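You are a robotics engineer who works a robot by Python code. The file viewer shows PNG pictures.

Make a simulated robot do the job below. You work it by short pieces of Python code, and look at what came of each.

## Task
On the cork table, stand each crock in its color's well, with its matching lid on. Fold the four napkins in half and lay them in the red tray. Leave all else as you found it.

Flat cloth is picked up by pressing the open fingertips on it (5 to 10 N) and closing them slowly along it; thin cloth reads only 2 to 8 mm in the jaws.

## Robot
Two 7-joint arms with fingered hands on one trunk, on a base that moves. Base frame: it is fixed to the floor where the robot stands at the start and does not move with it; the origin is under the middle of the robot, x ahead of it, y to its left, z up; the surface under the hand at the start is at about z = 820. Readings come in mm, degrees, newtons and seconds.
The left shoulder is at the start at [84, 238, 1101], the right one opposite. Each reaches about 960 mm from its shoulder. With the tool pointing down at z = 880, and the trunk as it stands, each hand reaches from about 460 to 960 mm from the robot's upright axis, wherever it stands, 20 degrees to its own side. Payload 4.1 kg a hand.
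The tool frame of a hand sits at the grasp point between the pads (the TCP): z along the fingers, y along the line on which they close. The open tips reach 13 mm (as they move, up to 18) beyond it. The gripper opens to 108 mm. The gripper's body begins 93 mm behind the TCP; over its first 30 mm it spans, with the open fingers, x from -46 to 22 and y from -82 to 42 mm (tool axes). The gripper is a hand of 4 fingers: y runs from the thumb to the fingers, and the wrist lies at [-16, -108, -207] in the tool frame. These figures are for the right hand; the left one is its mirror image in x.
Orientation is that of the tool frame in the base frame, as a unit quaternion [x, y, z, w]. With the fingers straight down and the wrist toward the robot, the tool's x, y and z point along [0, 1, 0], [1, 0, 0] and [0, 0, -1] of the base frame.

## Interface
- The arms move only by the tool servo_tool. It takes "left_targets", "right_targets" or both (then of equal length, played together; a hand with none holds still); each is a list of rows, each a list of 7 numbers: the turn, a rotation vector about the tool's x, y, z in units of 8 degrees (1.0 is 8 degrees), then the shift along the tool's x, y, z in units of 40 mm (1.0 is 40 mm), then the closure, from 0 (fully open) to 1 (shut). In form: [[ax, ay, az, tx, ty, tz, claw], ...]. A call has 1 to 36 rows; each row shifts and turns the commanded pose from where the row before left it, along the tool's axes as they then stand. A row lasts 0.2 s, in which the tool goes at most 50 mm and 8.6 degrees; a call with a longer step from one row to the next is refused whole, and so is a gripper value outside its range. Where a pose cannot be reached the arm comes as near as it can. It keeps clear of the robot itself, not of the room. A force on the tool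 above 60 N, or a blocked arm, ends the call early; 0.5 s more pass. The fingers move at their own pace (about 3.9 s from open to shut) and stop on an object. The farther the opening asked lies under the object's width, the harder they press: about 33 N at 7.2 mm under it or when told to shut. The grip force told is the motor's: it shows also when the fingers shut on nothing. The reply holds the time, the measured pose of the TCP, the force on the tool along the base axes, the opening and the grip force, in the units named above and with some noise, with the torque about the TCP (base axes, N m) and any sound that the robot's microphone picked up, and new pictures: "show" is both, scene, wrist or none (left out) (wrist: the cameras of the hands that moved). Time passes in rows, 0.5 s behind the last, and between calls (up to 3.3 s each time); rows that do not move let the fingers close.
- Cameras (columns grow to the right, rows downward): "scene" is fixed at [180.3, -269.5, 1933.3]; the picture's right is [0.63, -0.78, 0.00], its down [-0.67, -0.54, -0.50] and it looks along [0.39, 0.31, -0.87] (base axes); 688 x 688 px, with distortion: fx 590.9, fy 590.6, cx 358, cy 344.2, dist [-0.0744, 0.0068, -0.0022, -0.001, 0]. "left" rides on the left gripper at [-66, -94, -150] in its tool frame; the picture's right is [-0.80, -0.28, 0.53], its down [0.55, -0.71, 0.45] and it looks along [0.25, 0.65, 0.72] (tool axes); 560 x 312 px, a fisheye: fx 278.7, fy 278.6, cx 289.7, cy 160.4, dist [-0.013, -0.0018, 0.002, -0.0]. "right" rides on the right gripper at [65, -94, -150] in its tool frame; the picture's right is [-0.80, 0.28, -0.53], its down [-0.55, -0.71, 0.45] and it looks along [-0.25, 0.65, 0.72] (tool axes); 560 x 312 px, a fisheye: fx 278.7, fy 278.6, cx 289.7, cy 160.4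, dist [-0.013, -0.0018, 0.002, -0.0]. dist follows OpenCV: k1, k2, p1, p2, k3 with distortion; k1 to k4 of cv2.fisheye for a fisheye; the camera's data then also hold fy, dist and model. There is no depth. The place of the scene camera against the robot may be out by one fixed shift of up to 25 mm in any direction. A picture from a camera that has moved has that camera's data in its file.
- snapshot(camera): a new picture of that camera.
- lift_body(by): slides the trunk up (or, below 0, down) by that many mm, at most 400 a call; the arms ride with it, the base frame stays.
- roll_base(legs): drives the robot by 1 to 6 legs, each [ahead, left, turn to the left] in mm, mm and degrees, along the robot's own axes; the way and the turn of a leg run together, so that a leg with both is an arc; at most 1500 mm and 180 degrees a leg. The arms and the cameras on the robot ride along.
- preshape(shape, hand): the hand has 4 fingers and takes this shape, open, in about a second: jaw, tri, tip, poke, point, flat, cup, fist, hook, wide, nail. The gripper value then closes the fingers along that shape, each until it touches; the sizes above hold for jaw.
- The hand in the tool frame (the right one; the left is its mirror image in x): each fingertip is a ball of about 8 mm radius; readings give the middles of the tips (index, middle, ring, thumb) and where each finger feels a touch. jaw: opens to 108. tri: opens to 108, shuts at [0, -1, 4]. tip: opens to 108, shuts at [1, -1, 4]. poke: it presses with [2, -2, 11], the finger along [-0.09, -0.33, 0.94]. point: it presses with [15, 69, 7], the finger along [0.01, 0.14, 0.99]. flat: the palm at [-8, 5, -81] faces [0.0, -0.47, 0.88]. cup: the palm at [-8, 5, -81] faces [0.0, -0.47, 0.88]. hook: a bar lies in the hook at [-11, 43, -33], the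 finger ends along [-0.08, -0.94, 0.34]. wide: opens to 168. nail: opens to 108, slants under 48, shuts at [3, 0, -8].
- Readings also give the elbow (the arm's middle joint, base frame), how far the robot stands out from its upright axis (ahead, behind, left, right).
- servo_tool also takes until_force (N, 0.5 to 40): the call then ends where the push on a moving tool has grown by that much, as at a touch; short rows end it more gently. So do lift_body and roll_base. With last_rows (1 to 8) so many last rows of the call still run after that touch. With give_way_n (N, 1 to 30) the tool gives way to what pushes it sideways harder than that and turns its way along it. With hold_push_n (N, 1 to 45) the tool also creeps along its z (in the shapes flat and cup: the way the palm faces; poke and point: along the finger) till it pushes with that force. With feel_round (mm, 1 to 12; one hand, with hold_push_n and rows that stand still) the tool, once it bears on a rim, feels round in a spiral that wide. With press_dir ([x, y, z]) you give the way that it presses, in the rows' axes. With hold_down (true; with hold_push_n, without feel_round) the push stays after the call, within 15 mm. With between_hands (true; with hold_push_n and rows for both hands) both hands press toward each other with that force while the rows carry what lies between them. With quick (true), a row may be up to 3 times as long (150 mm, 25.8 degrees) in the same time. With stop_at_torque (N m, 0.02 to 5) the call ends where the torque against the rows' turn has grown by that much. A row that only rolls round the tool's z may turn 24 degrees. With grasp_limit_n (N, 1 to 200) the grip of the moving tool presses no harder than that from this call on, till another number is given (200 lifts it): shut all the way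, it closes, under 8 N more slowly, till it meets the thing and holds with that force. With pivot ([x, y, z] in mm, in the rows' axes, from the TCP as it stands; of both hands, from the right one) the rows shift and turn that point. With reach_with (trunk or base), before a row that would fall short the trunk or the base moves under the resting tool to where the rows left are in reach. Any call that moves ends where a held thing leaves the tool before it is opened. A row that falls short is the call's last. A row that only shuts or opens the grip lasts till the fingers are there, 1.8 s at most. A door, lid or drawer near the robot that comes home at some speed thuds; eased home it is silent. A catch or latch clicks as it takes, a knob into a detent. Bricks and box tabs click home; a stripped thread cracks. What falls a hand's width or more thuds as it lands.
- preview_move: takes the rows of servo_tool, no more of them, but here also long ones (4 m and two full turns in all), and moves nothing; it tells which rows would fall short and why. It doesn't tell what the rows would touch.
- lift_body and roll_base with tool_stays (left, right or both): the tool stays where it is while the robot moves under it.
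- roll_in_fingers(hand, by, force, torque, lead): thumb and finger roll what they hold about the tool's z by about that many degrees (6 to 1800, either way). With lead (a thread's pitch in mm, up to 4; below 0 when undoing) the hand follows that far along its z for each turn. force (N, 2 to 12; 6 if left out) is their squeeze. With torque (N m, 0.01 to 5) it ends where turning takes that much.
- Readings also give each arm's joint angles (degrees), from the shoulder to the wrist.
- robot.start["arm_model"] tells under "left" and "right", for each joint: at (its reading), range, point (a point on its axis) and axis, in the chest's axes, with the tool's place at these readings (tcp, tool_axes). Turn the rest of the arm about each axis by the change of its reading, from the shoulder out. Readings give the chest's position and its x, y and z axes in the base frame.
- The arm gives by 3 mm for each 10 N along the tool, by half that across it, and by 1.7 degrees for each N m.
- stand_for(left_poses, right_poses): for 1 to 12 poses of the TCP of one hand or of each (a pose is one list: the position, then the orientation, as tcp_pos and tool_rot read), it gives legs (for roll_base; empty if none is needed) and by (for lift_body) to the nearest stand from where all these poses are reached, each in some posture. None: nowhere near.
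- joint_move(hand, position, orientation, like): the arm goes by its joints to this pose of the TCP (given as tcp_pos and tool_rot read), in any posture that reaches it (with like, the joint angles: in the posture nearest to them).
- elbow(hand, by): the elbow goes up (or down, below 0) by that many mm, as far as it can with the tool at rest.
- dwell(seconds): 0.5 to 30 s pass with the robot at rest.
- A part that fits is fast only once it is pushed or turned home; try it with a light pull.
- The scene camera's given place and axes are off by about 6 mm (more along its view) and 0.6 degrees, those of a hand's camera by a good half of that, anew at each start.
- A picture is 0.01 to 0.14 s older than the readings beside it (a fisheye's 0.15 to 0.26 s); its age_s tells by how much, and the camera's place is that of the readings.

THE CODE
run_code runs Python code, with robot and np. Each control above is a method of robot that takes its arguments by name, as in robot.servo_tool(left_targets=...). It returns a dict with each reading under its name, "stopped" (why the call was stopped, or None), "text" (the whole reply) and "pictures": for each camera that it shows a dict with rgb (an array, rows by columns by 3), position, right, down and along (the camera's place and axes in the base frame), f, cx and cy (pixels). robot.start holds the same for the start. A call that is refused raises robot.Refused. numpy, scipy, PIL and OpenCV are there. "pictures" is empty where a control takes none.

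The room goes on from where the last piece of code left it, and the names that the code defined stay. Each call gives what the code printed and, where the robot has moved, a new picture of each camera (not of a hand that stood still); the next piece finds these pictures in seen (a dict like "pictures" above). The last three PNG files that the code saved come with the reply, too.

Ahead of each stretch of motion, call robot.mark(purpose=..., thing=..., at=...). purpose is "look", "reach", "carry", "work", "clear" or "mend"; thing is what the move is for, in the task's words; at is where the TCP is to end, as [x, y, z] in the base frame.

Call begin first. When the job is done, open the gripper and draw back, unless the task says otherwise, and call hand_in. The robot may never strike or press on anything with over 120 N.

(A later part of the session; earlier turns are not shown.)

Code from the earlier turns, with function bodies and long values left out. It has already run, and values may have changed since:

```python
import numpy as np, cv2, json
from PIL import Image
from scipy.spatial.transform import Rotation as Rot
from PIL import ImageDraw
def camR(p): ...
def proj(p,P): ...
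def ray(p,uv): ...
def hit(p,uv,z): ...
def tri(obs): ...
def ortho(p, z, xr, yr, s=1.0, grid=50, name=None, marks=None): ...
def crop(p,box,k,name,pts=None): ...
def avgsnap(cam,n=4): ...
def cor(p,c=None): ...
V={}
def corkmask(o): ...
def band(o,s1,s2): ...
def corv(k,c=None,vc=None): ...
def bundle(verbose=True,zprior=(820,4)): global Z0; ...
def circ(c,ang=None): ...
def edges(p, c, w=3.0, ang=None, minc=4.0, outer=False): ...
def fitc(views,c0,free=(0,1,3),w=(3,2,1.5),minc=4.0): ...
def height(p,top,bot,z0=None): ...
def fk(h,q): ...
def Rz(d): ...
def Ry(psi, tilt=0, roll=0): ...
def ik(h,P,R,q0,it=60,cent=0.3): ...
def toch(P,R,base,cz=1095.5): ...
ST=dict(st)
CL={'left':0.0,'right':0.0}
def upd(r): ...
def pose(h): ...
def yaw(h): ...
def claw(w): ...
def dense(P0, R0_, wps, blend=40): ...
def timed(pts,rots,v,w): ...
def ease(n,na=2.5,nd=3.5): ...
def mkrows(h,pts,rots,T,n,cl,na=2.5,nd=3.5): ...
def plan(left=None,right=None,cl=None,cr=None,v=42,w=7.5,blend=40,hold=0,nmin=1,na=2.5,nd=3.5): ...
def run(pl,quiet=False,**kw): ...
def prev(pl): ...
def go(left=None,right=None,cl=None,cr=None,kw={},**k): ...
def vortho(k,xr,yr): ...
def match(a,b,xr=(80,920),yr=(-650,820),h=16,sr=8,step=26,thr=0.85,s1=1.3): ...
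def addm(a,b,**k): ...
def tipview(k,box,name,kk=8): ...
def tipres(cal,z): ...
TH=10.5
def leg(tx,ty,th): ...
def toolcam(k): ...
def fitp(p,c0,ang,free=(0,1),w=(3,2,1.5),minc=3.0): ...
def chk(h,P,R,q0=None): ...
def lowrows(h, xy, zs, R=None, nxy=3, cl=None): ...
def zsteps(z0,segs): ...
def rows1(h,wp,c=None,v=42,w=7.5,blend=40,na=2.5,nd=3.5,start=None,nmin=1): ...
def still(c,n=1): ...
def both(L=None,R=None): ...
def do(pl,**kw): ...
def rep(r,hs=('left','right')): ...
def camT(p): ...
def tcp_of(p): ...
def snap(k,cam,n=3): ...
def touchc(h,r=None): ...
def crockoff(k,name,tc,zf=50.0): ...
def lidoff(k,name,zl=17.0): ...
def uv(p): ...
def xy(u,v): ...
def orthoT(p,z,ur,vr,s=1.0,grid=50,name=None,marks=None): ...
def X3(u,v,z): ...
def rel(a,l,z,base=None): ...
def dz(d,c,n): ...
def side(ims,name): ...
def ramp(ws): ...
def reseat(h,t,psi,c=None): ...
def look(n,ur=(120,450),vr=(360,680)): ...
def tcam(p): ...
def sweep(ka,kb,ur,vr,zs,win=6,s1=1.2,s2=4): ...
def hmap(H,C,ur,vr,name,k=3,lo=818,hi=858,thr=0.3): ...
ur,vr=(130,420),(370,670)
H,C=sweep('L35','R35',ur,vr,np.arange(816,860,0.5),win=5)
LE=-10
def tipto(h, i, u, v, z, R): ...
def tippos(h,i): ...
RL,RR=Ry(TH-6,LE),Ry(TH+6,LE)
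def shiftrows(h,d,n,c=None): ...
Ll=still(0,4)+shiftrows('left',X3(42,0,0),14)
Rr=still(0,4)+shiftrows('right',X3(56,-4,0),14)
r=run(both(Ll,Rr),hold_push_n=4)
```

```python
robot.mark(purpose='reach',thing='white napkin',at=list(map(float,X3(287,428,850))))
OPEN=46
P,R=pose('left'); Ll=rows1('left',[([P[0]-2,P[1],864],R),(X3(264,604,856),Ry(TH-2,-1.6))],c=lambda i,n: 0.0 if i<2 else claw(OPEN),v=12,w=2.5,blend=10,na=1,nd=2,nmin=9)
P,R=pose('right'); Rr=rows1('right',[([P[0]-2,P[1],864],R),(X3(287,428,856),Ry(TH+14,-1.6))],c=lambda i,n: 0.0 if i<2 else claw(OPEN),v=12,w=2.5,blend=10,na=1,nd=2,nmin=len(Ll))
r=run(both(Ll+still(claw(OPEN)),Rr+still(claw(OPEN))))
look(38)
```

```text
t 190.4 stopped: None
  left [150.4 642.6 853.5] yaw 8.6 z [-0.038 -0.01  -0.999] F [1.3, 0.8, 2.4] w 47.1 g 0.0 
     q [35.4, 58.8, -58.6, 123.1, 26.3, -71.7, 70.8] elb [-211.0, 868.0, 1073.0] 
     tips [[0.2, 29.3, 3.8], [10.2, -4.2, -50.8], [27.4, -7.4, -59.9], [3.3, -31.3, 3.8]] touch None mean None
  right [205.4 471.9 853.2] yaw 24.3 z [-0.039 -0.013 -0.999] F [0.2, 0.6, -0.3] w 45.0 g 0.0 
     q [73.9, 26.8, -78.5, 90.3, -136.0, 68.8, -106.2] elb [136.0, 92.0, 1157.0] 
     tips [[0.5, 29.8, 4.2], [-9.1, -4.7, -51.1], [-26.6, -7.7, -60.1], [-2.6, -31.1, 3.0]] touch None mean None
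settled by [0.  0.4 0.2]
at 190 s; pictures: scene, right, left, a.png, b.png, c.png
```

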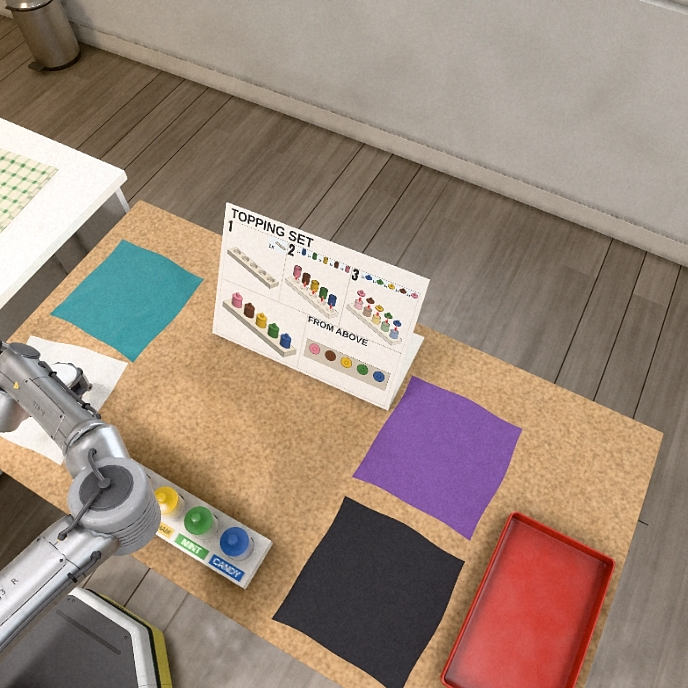

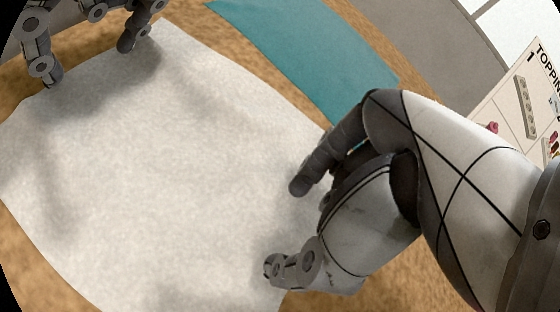

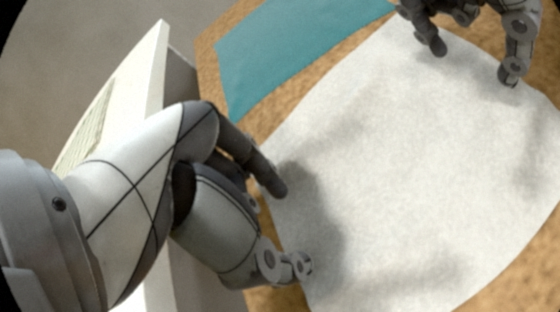

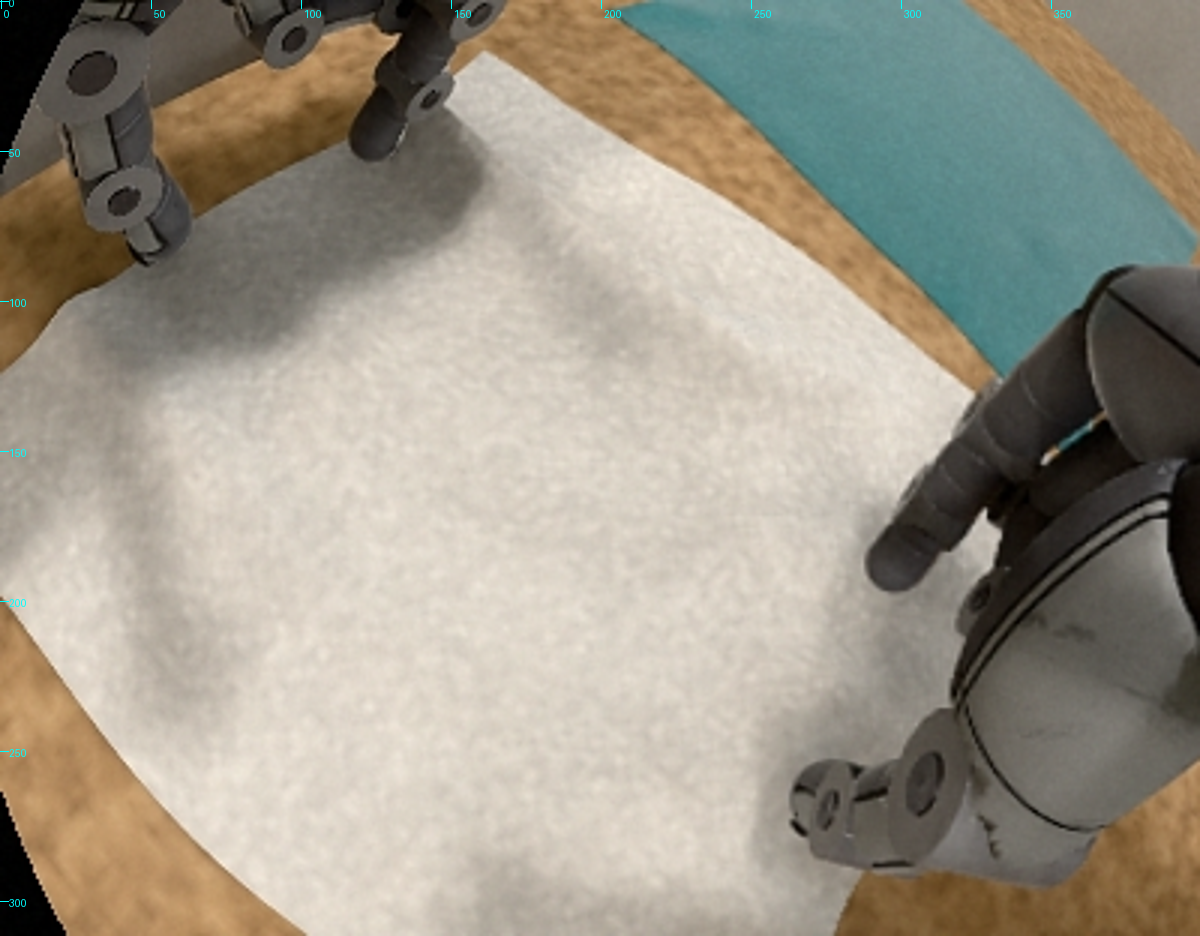

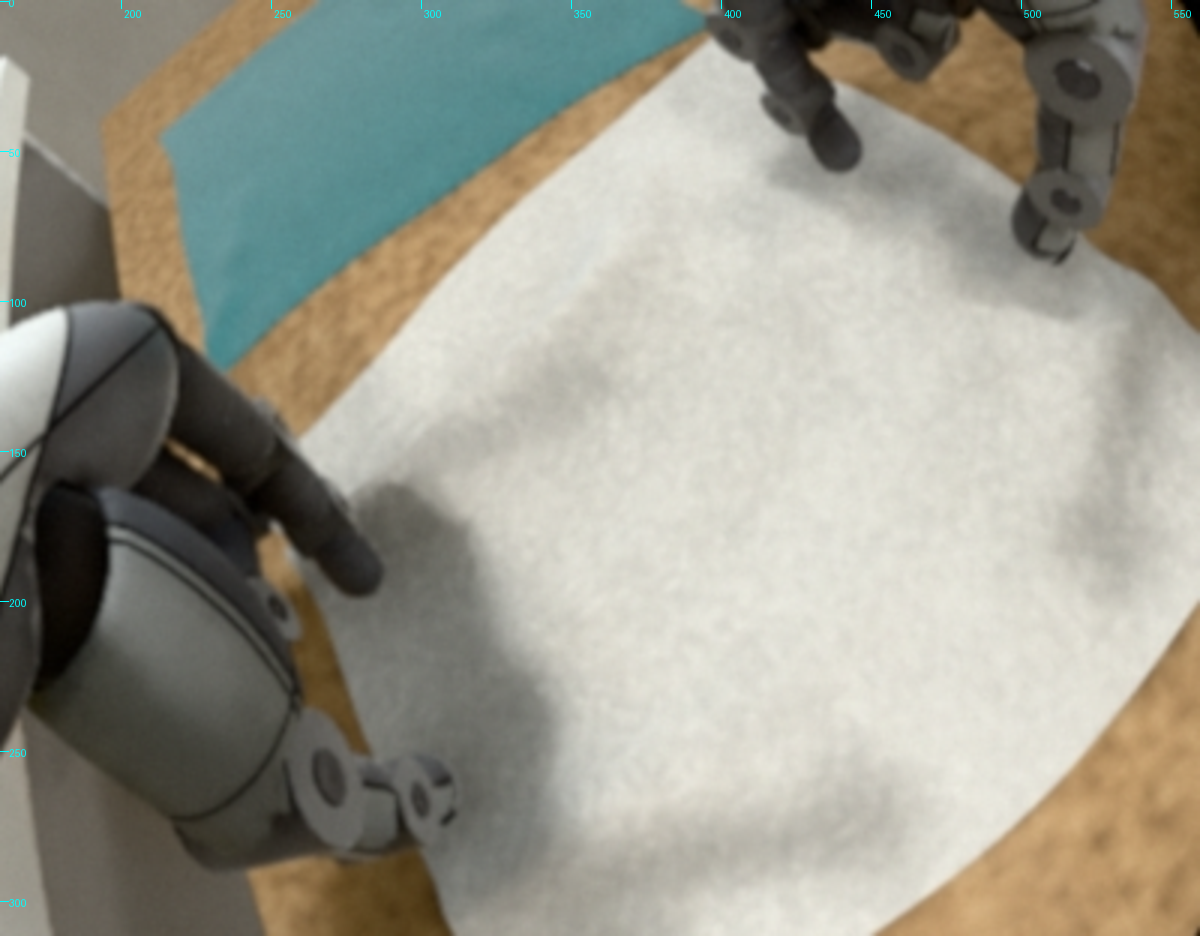

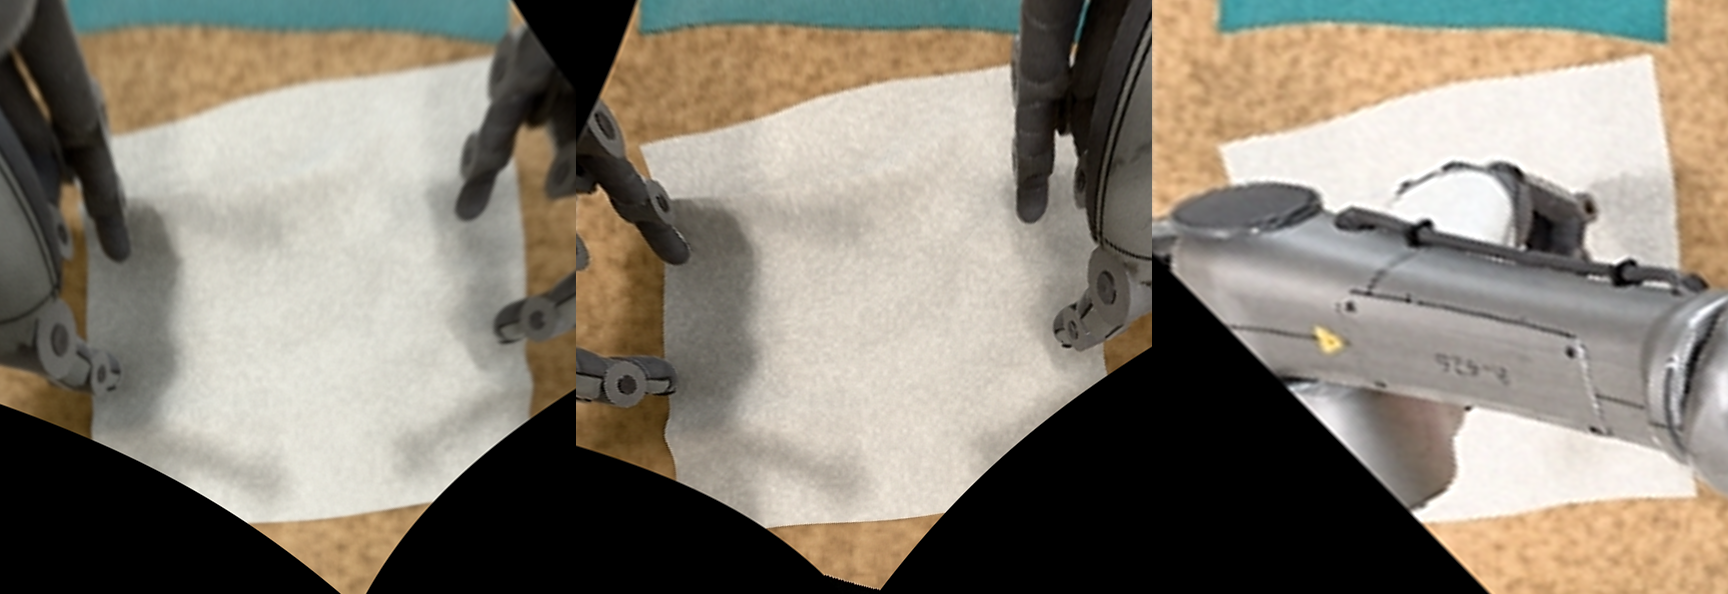

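```python
def poserows(h,poses,cls,start=None):
    Pp,Rp=pose(h) if start is None else start; Rp=Rot.from_matrix(Rp); rows=[]
    for (Pn,Rn),c in zip(poses,cls):
        Rn=Rot.from_matrix(Rn); rows.append([float(x) for x in np.r_[np.degrees((Rp.inv()*Rn).as_rotvec())/8,Rp.inv().apply(Pn-Pp)/40,c]]); Pp,Rp=Pn,Rn
    return rows
def gpose(u,v,psi,w,zt,dz_=1.8,w0=46):
    # thumb's middle stays where it is for the opening w0; zt its height; the index is dz_ lower than when level
    R0_=Ry(psi); A=X3(u,v,0)+R0_@[0,2-(w0/2+8),0]; A[2]=zt
    R=Ry(psi,-np.degrees(np.arcsin(dz_/(w+16)))); return A-R@[0,-(w/2+8),3.0],R
def gather(h,u,v,psi,zt=828.0,dz_=1.8,w0=46):
    ps=[gpose(u,v,psi,w0,z,dz_,w0) for z in (zt+2.5,zt,zt)]; cs=[claw(w0)]*3
    for w in np.linspace(w0,16,int(round((w0-16)/3.4))+1)[1:]: ps.append(gpose(u,v,psi,w,zt,dz_,w0)); cs.append(claw(w))
    for w,z,d in ((12,zt+1.2,dz_*0.8),(8,zt+2.4,dz_*0.55),(4,zt+3.0,dz_*0.35)): ps.append(gpose(u,v,psi,w,z,d,w0)); cs.append(claw(w))
    return poserows(h,ps,cs)
GL=(268,598,TH-0.5); GR=(290,421,TH+15.5)
robot.mark(purpose='work',thing='white napkin: pinch along its middle',at=list(map(float,X3(270,421,834))))
Ll=rows1('left',[gpose(*GL,46,834.5)],v=7,na=1,nd=2); Rr=rows1('right',[gpose(*GR,46,834.5)],v=7,na=1,nd=2)
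r=run(both(Ll,Rr)); print(ST['left_ft_torque'],ST['right_ft_torque'],tippos('left',0),tippos('left',3),tippos('right',0),tippos('right',3))
r=run(both(gather('left',*GL),gather('right',*GR)),grasp_limit_n=12); print(ST['left_ft_torque'],ST['right_ft_torque'],tippos('left',0),tippos('left',3),tippos('right',0),tippos('right',3))
look(39)
```

```text
t 192.0 stopped: None
  left [156.4 637.1 837. ] yaw 9.7 z [-0.024 -0.001 -1.   ] F [-0.3, 1.4, 2.4] w 47.1 g 0.0 
     q [35.4, 56.8, -60.7, 120.9, 23.1, -71.4, 72.6] elb [-205.0, 860.0, 1062.0] 
     tips [[0.0, 30.6, 4.2], [10.2, -4.2, -50.8], [27.4, -7.4, -59.9], [3.3, -31.3, 3.8]] touch None mean None
  right [209.8 468.2 836.3] yaw 26.2 z [-0.028 -0.015 -0.999] F [-0.6, -0.2, -0.7] w 45.8 g 0.1 
     q [72.8, 26.9, -79.6, 89.3, -137.4, 66.0, -107.8] elb [135.0, 89.0, 1149.0] 
     tips [[0.5, 29.8, 4.2], [-9.1, -4.7, -51.1], [-26.6, -7.7, -60.1], [-2.6, -31.1, 3.0]] touch None mean None
[-0.18, 0.09, 0.08] [0.14, -0.11, 0.1] [300.4 597.5 832.1] [238.6 601.7 834. ] [320.  430.6 831.1] [262.3 411.2 834.3]
t 195.5 stopped: stopped in row 15 (left hand): the held thing left the tool; the commanded pose is now the measured one
  left [135.9 632.7 833.5] yaw 10.1 z [-0.033 -0.014 -0.999] F [0.2, 1.7, 1.2] w 10.4 g 5.3 
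     q [33.2, 57.6, -60.4, 123.7, 21.9, -72.4, 74.0] elb [-218.0, 863.0, 1058.0] 
     tips [[-1.0, 10.2, 2.6], [9.0, -5.6, -53.2], [27.1, -7.5, -63.1], [-1.2, -9.2, 2.0]] touch None mean None
  right [191.6 458.2 833.8] yaw 26.0 z [-0.024 -0.011 -1.   ] F [0.1, -0.2, -0.5] w 10.3 g 12.2 
     q [72.2, 28.1, -80.3, 93.9, -139.3, 67.9, -104.4] elb [134.0, 80.0, 1147.0] 
     tips [[1.3, 8.1, 3.1], [-8.7, -3.6, -63.5], [-27.3, -5.4, -70.6], [1.1, -7.1, 0.4]] touch None mean None
[-0.14, 0.04, -0.04] [0.28, -0.06, 0.04] [259.  596.3 830.6] [239.7 596.2 831.8] [279.3 419.  830.5] [264.7 414.8 833.6]
settled by [-0.3  0.2  0.5]
at 196 s; pictures: scene, right, left, a.png, b.png, c.png
```

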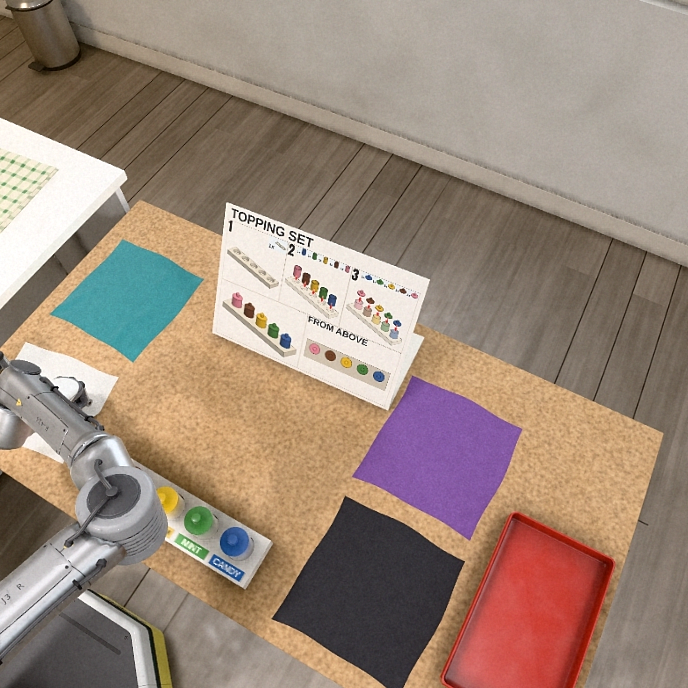

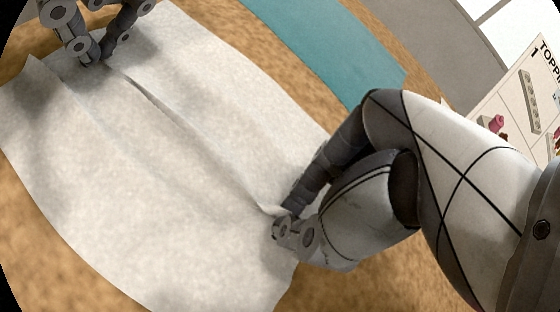

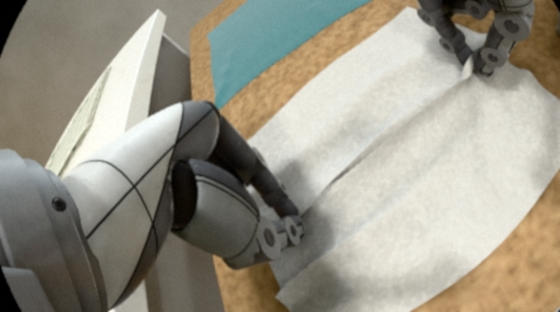

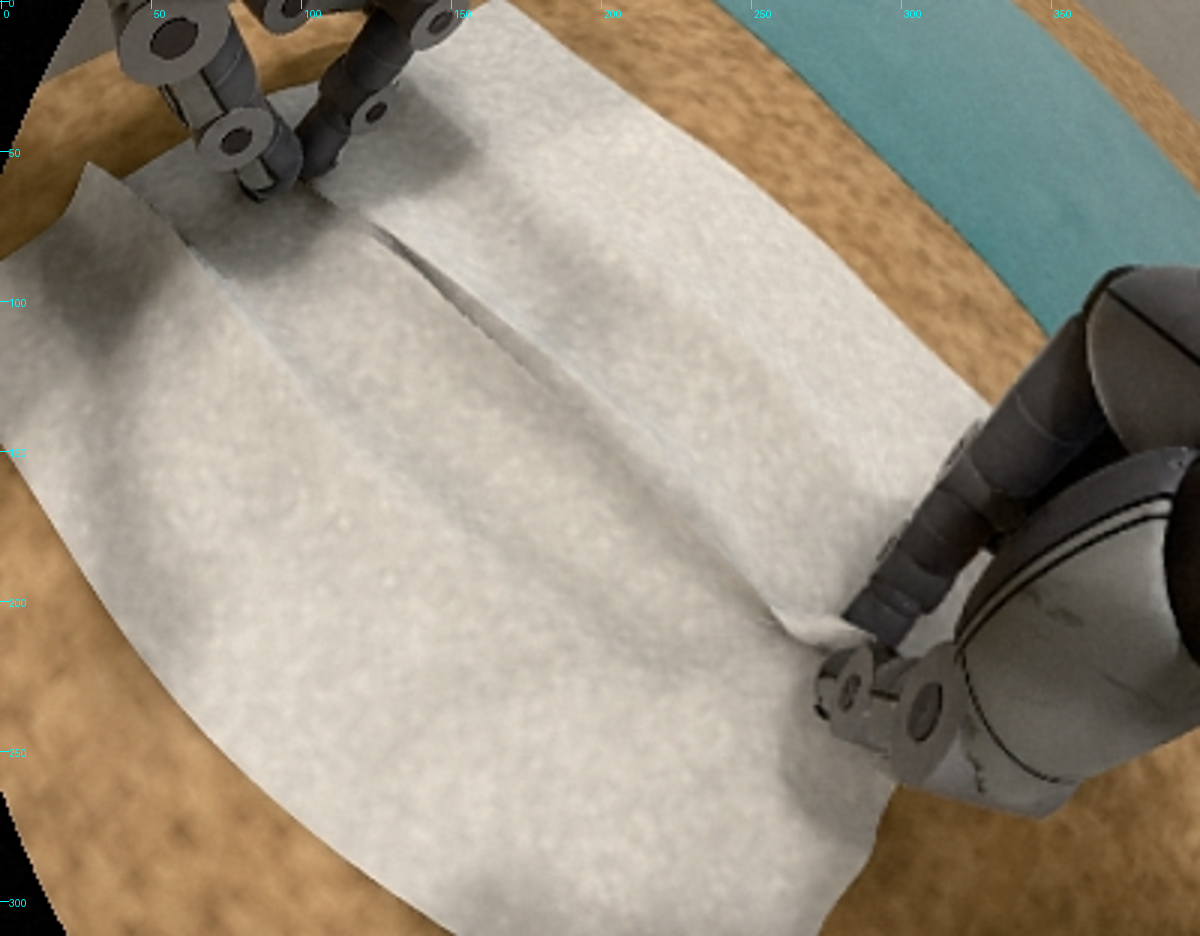

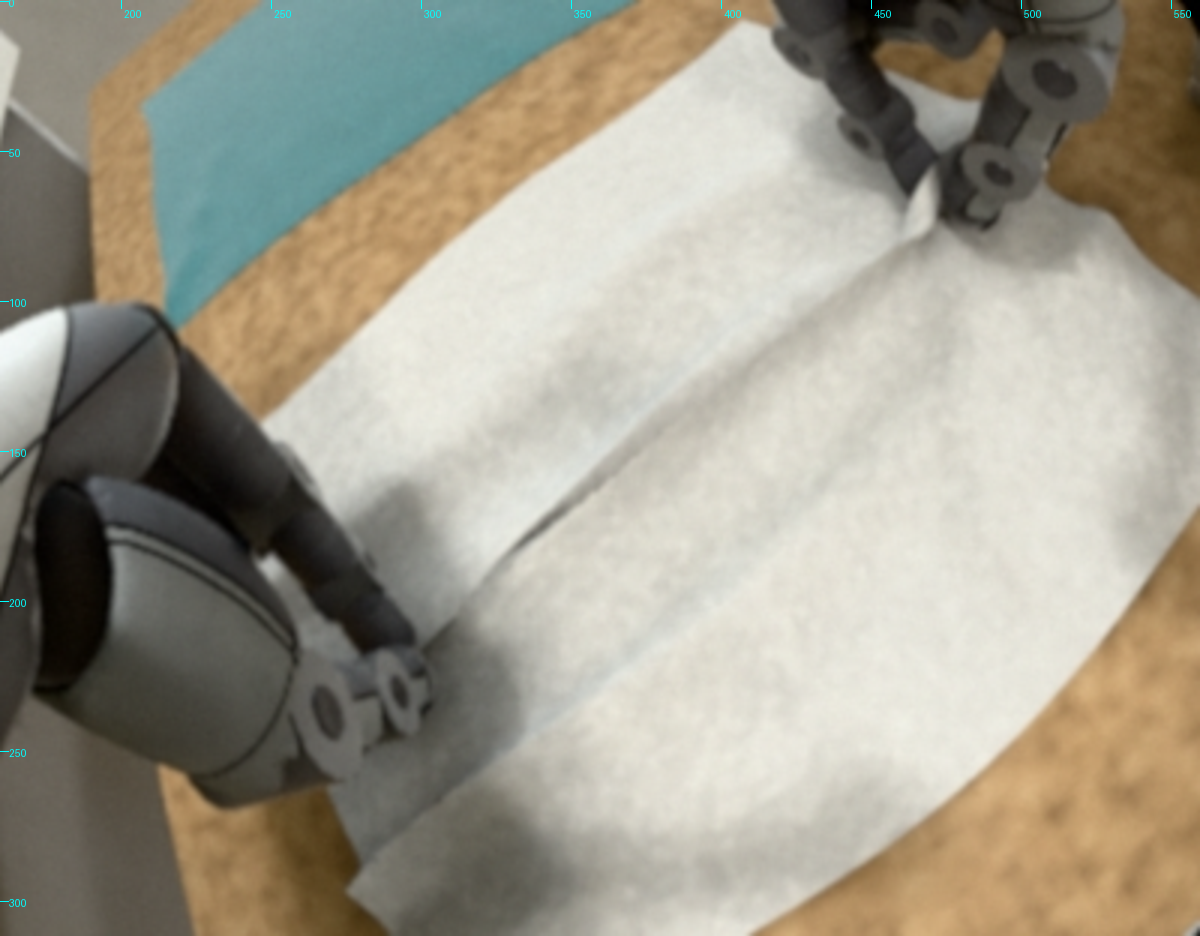

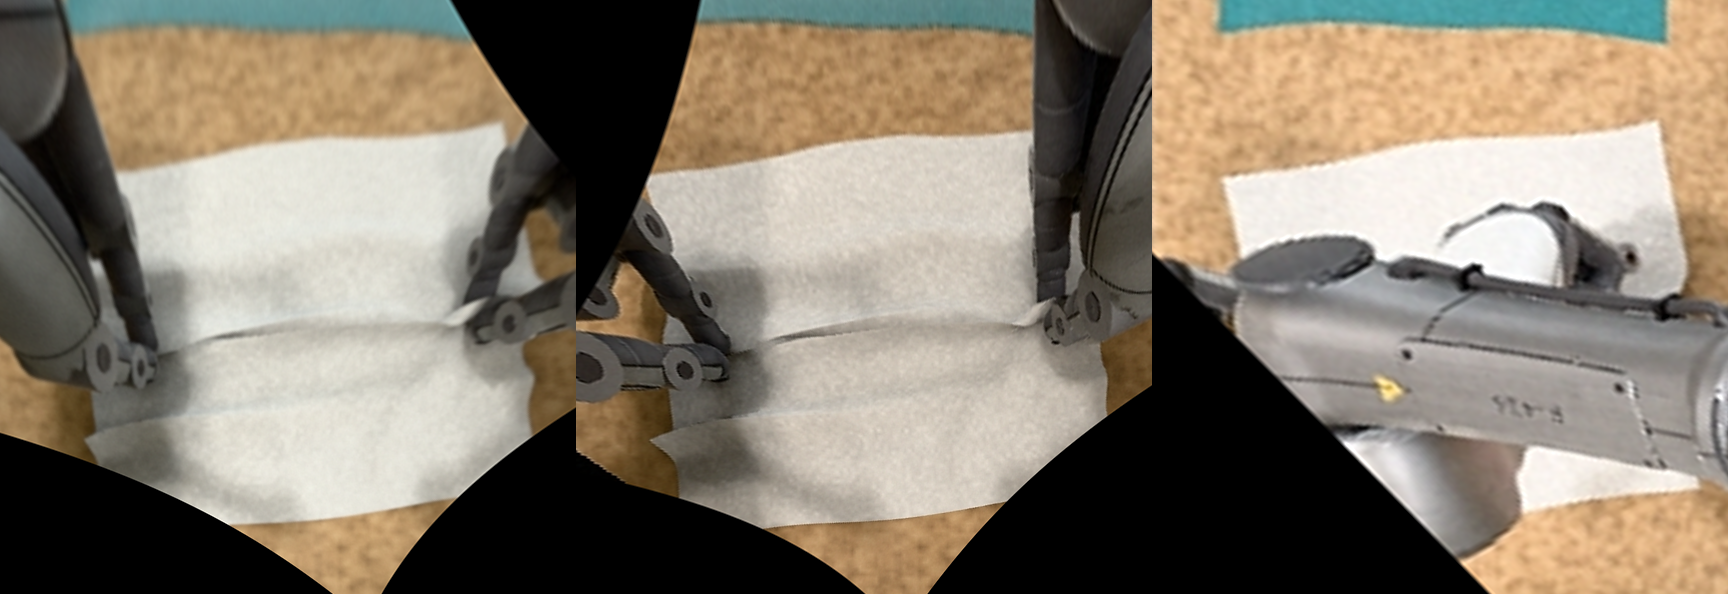

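```python
print(CL); CL['right']=claw(4)
P,R=pose('left'); Ll=rows1('left',[([P[0],P[1],843],Ry(TH,-1))],c=lambda i,n: claw(8) if i<2 else claw(30),v=3,na=1,nd=1,nmin=5)
P,R=pose('right'); Rr=rows1('right',[([P[0],P[1],858],R)],v=5,na=1,nd=1.5,nmin=6)
r=run(both(Ll,Rr),grasp_limit_n=8)
look(40)
```

```text
{'left': 0.962962962962963, 'right': 0.962962962962963}
t 197.5 stopped: None
  left [135.7 632.8 842.4] yaw 10.4 z [-0.02  -0.002 -1.   ] F [-1.0, 2.3, 0.4] w 27.4 g 0.1 
     q [33.3, 57.8, -60.0, 124.9, 21.2, -73.7, 74.5] elb [-218.0, 864.0, 1060.0] 
     tips [[-0.3, 22.8, 5.2], [9.1, -3.4, -50.5], [26.6, -7.9, -60.3], [1.0, -22.8, 2.6]] touch None mean None
  right [191.8 458.2 857.9] yaw 26.0 z [-0.024 -0.011 -1.   ] F [0.3, -0.4, -2.2] w 8.7 g 7.9 
     q [74.1, 29.2, -79.3, 95.5, -137.1, 69.4, -104.7] elb [138.0, 78.0, 1162.0] 
     tips [[1.3, 8.1, 3.1], [-8.7, -3.6, -63.5], [-27.3, -5.4, -70.8], [0.9, -7.1, 1.4]] touch None mean None
at 197 s; pictures: scene, right, left, a.png, b.png, c.png
```

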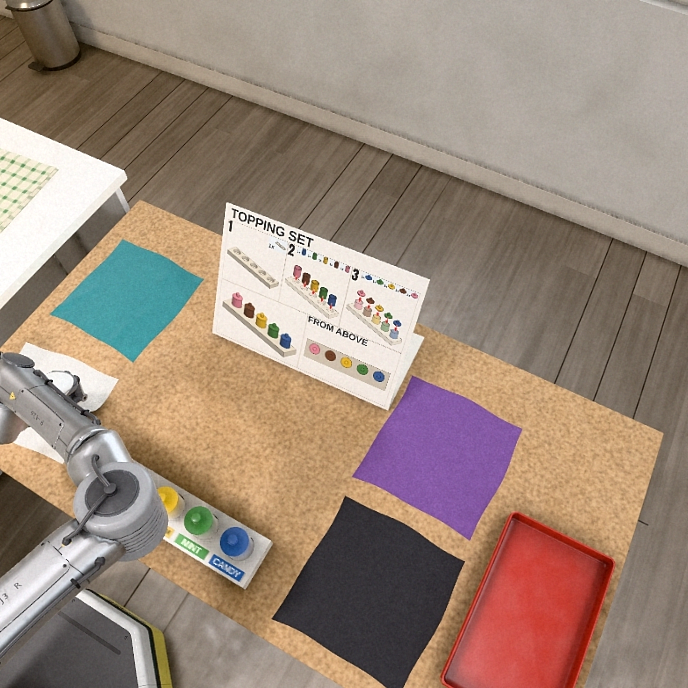

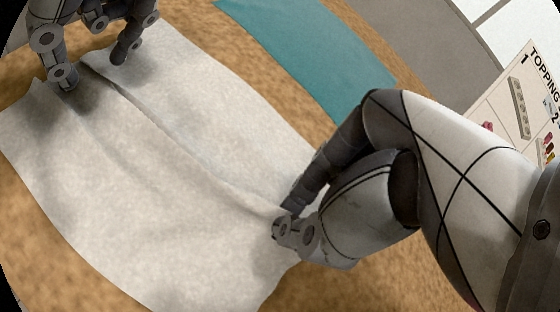

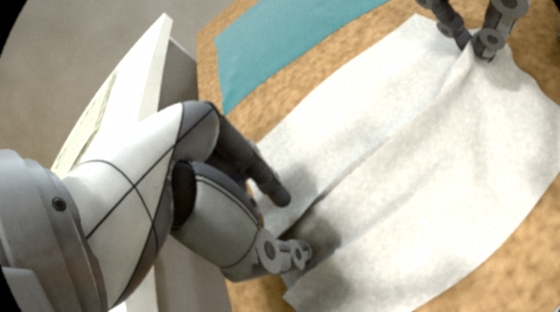

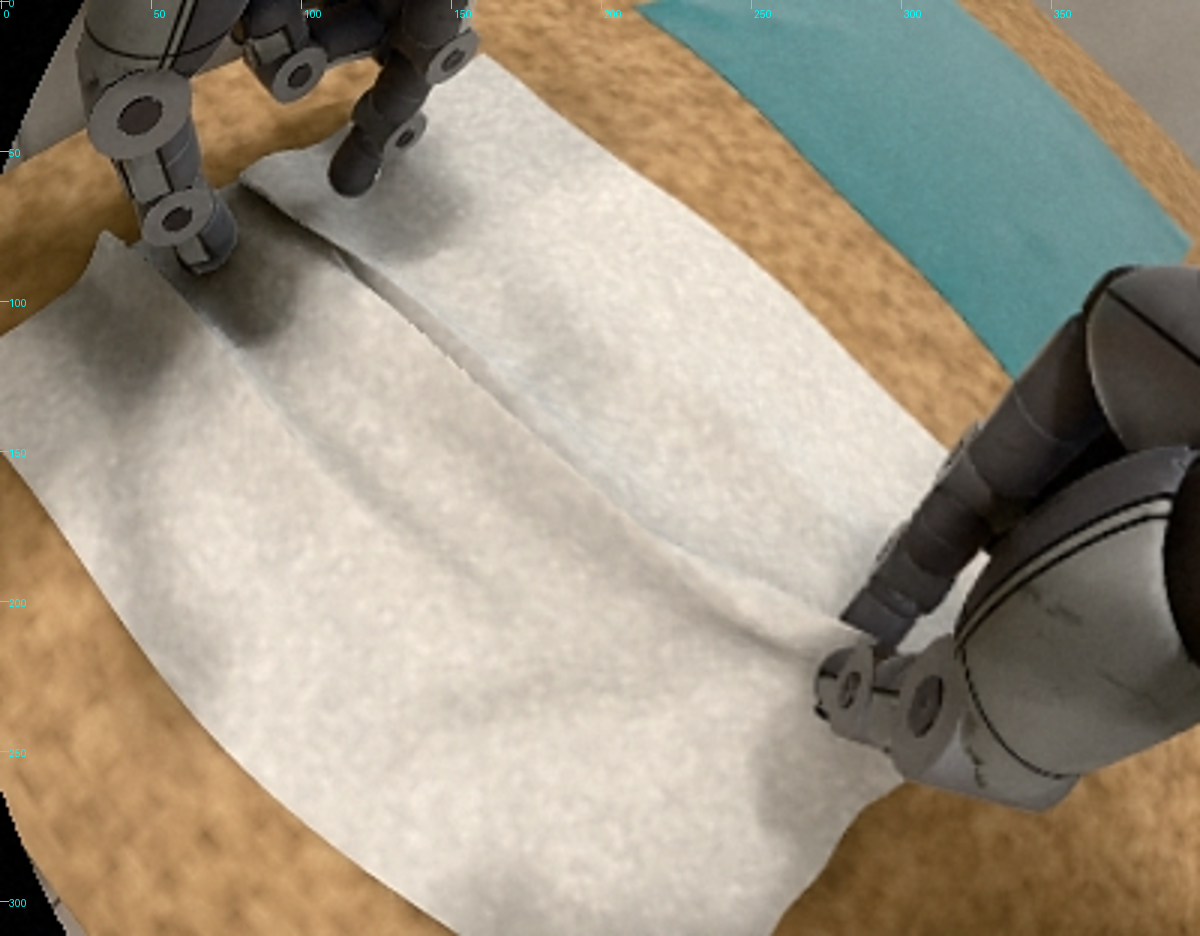

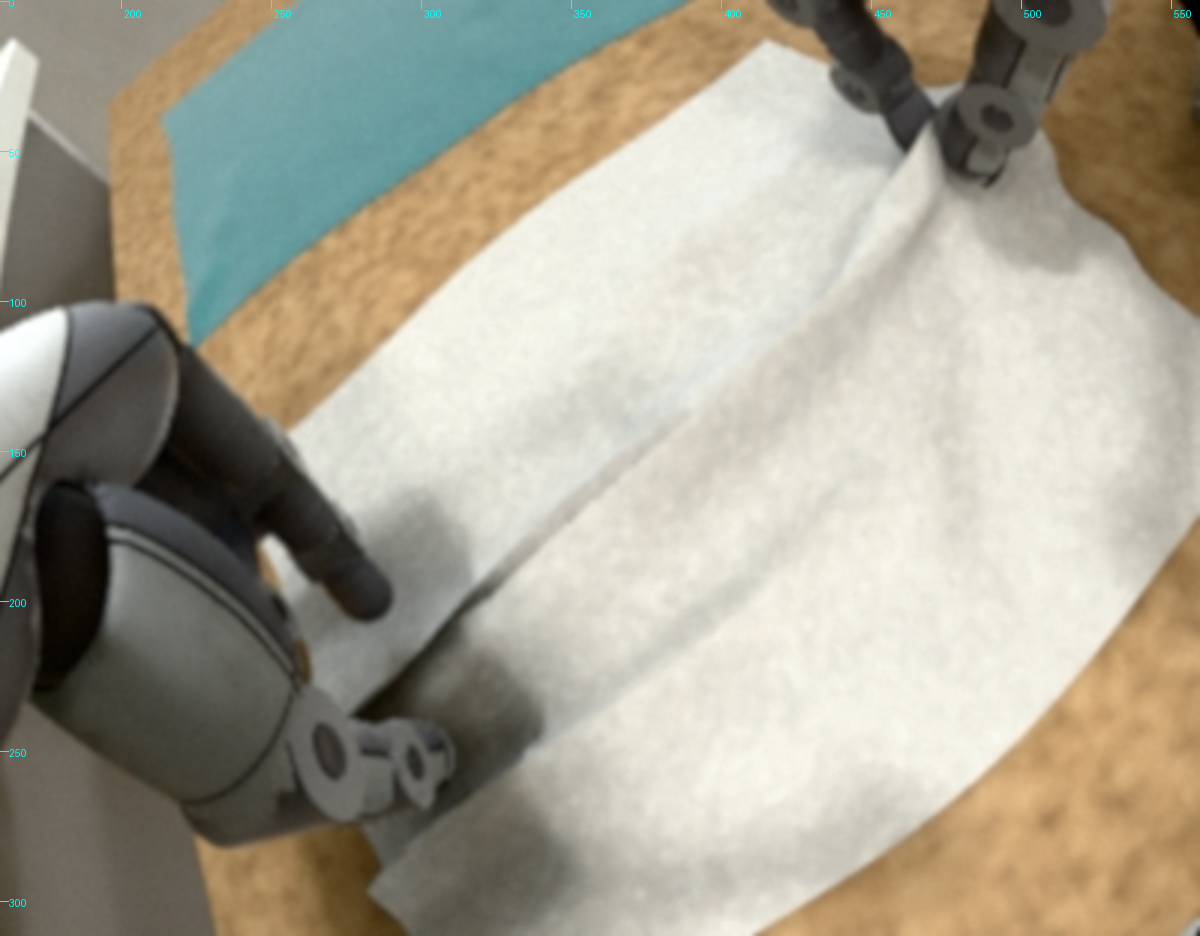

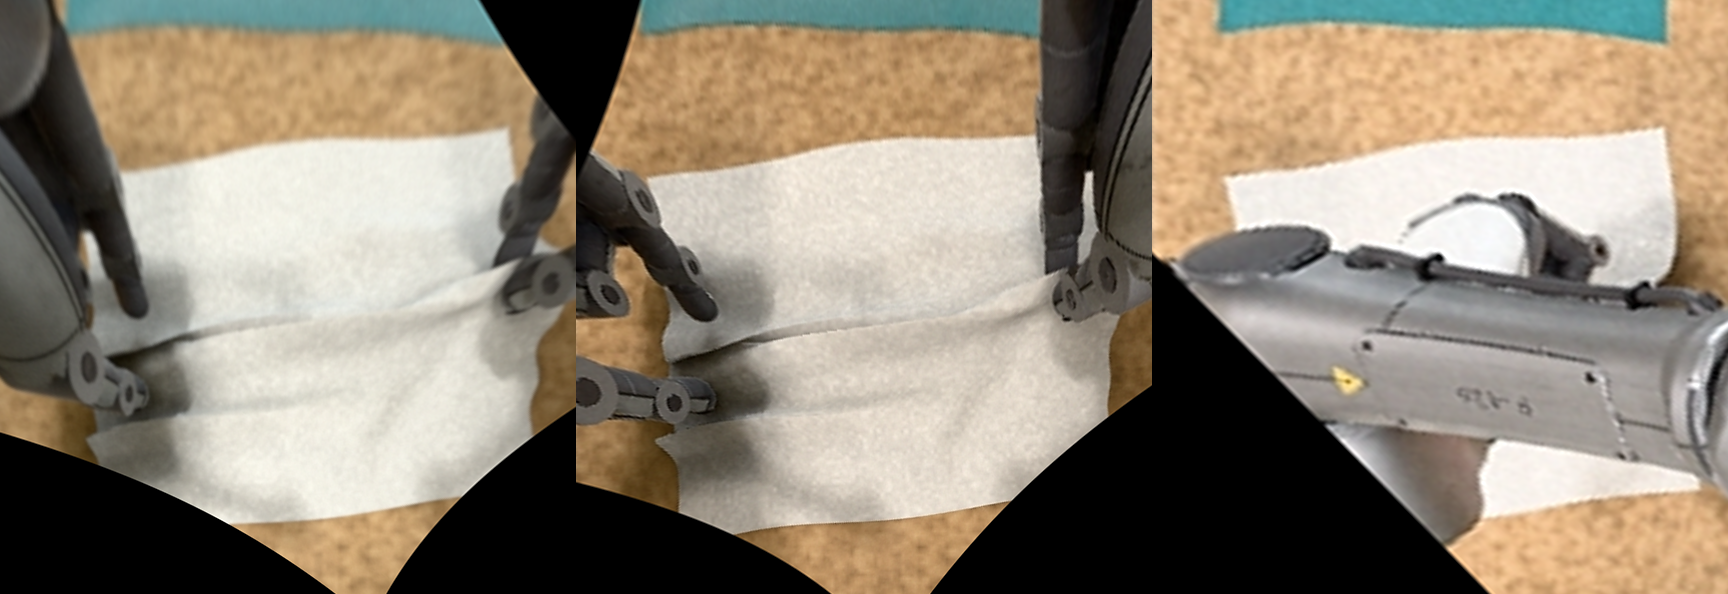

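```python
look(41)
print([tippos('left',i) for i in (0,3)],[tippos('right',i) for i in (0,3)])
```

```text
[array([271.6, 597.3, 836.9]), array([226. , 598.6, 840.4])] [array([279.3, 419. , 854.5]), array([264.8, 414.6, 856.6])]
at 197 s; pictures: a.png, b.png, c.png
```

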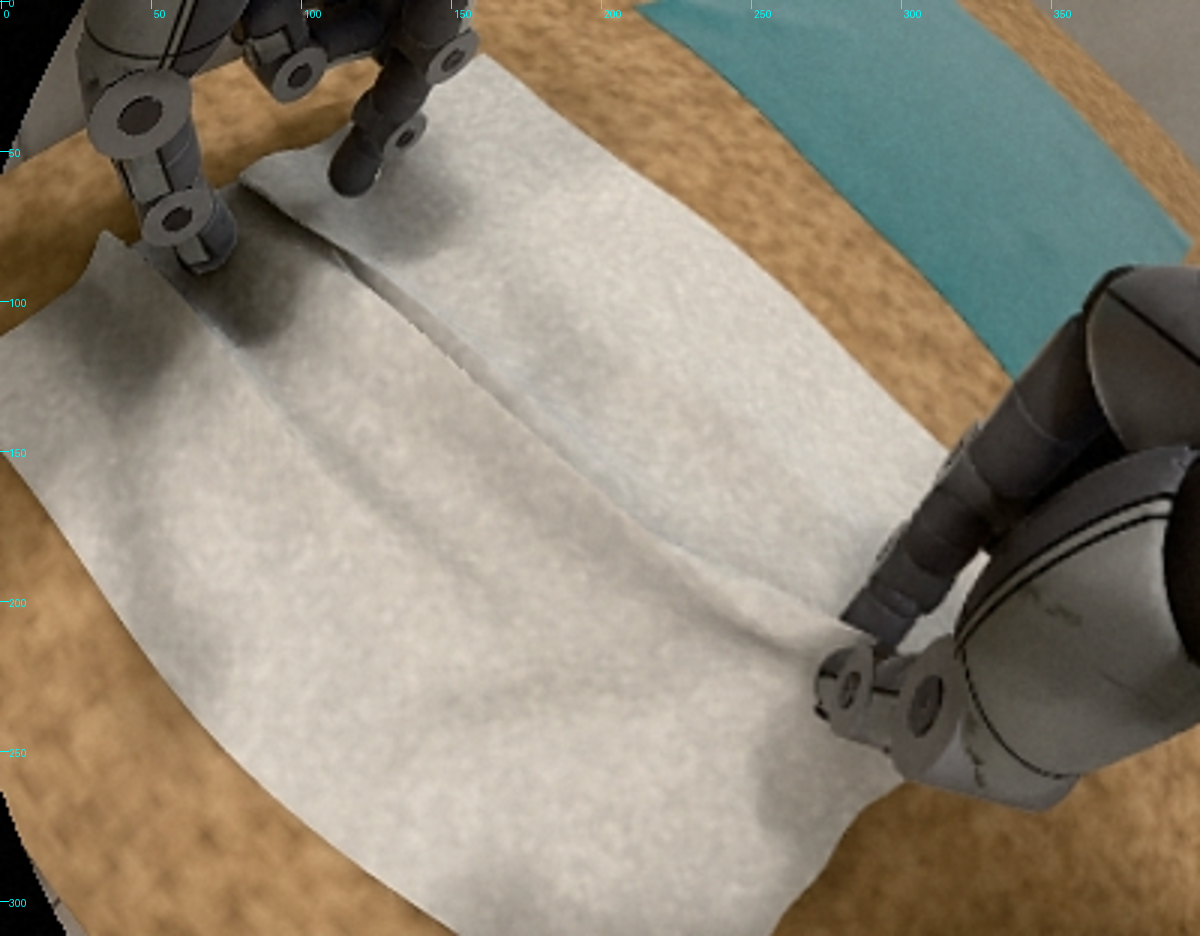

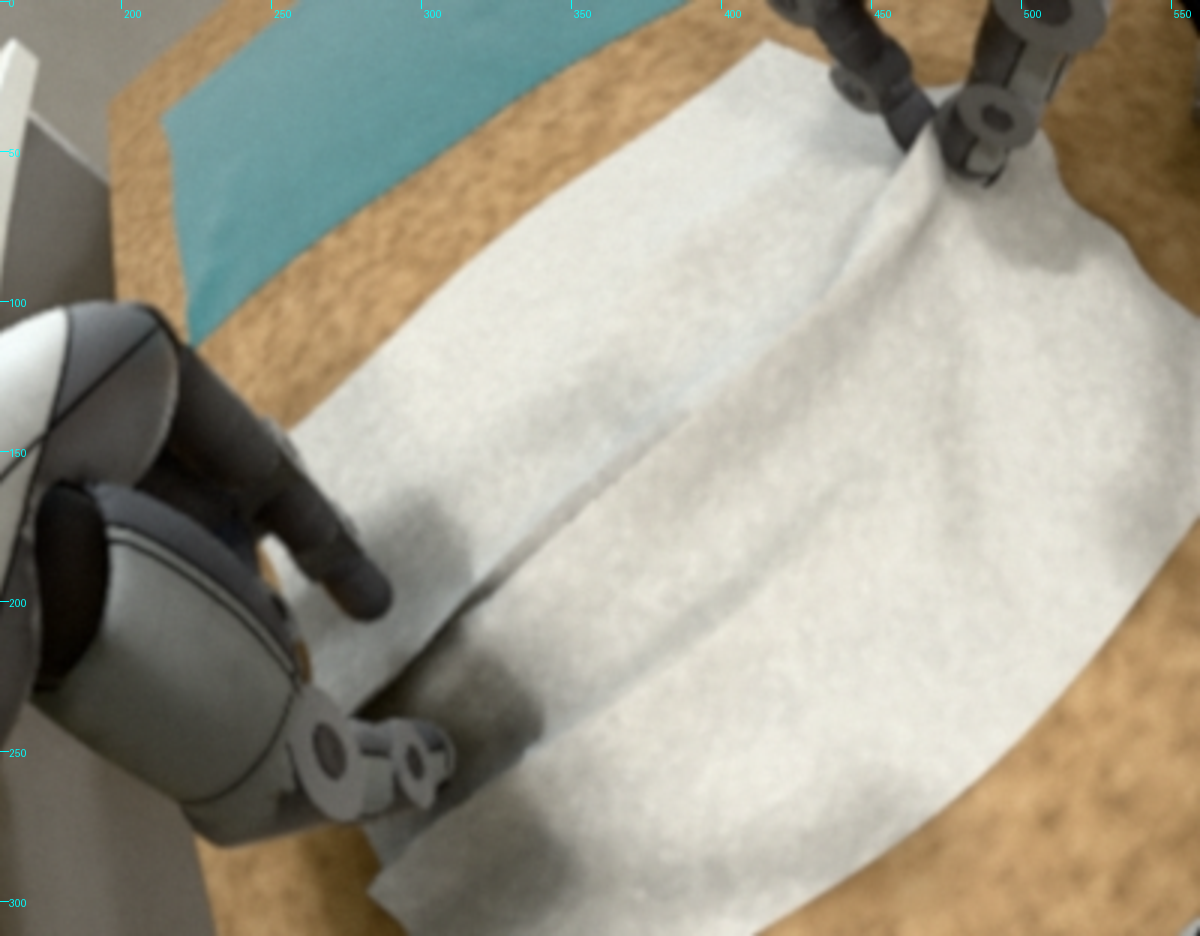

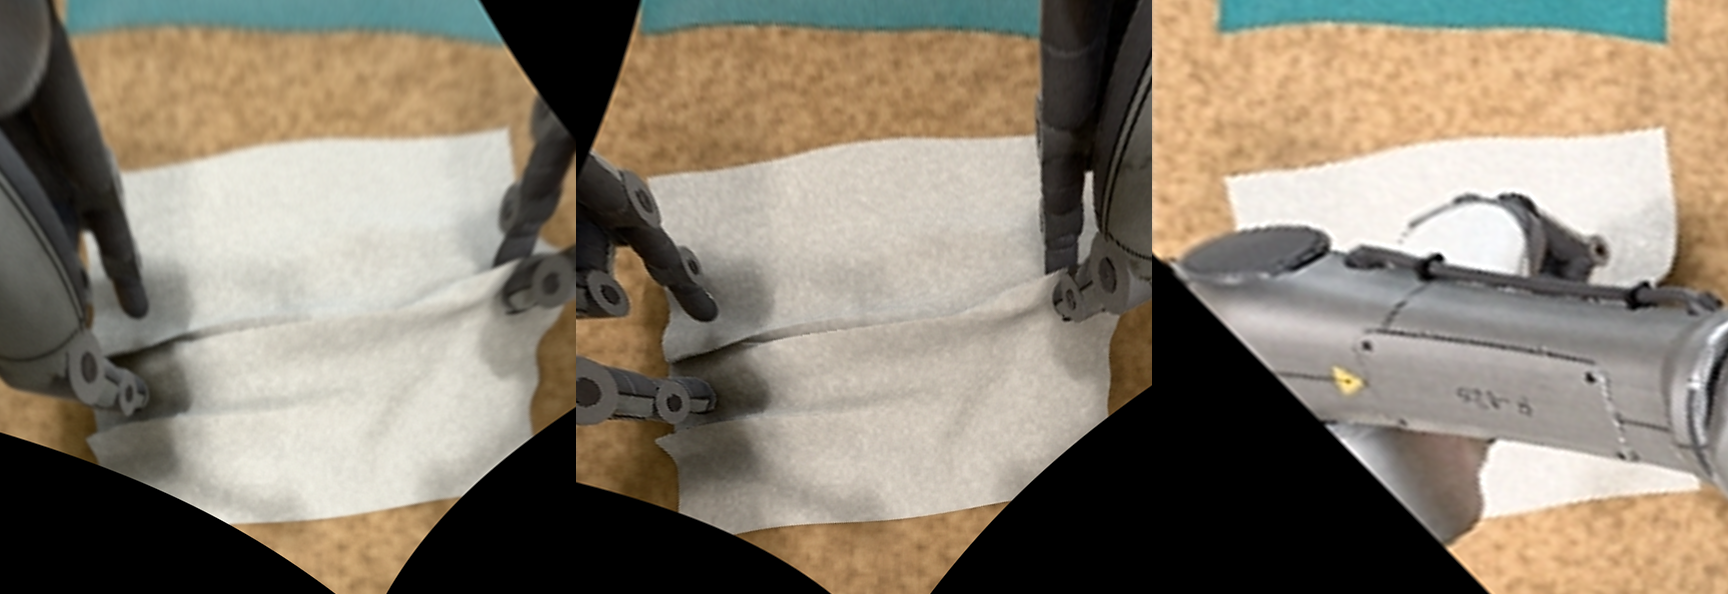

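```python
crop(V['R41'],(20,30,180,150),7,'a.png'); crop(V['L41'],(260,150,400,280),7,'b.png')
```

```text
at 197 s; pictures: a.png, b.png
```

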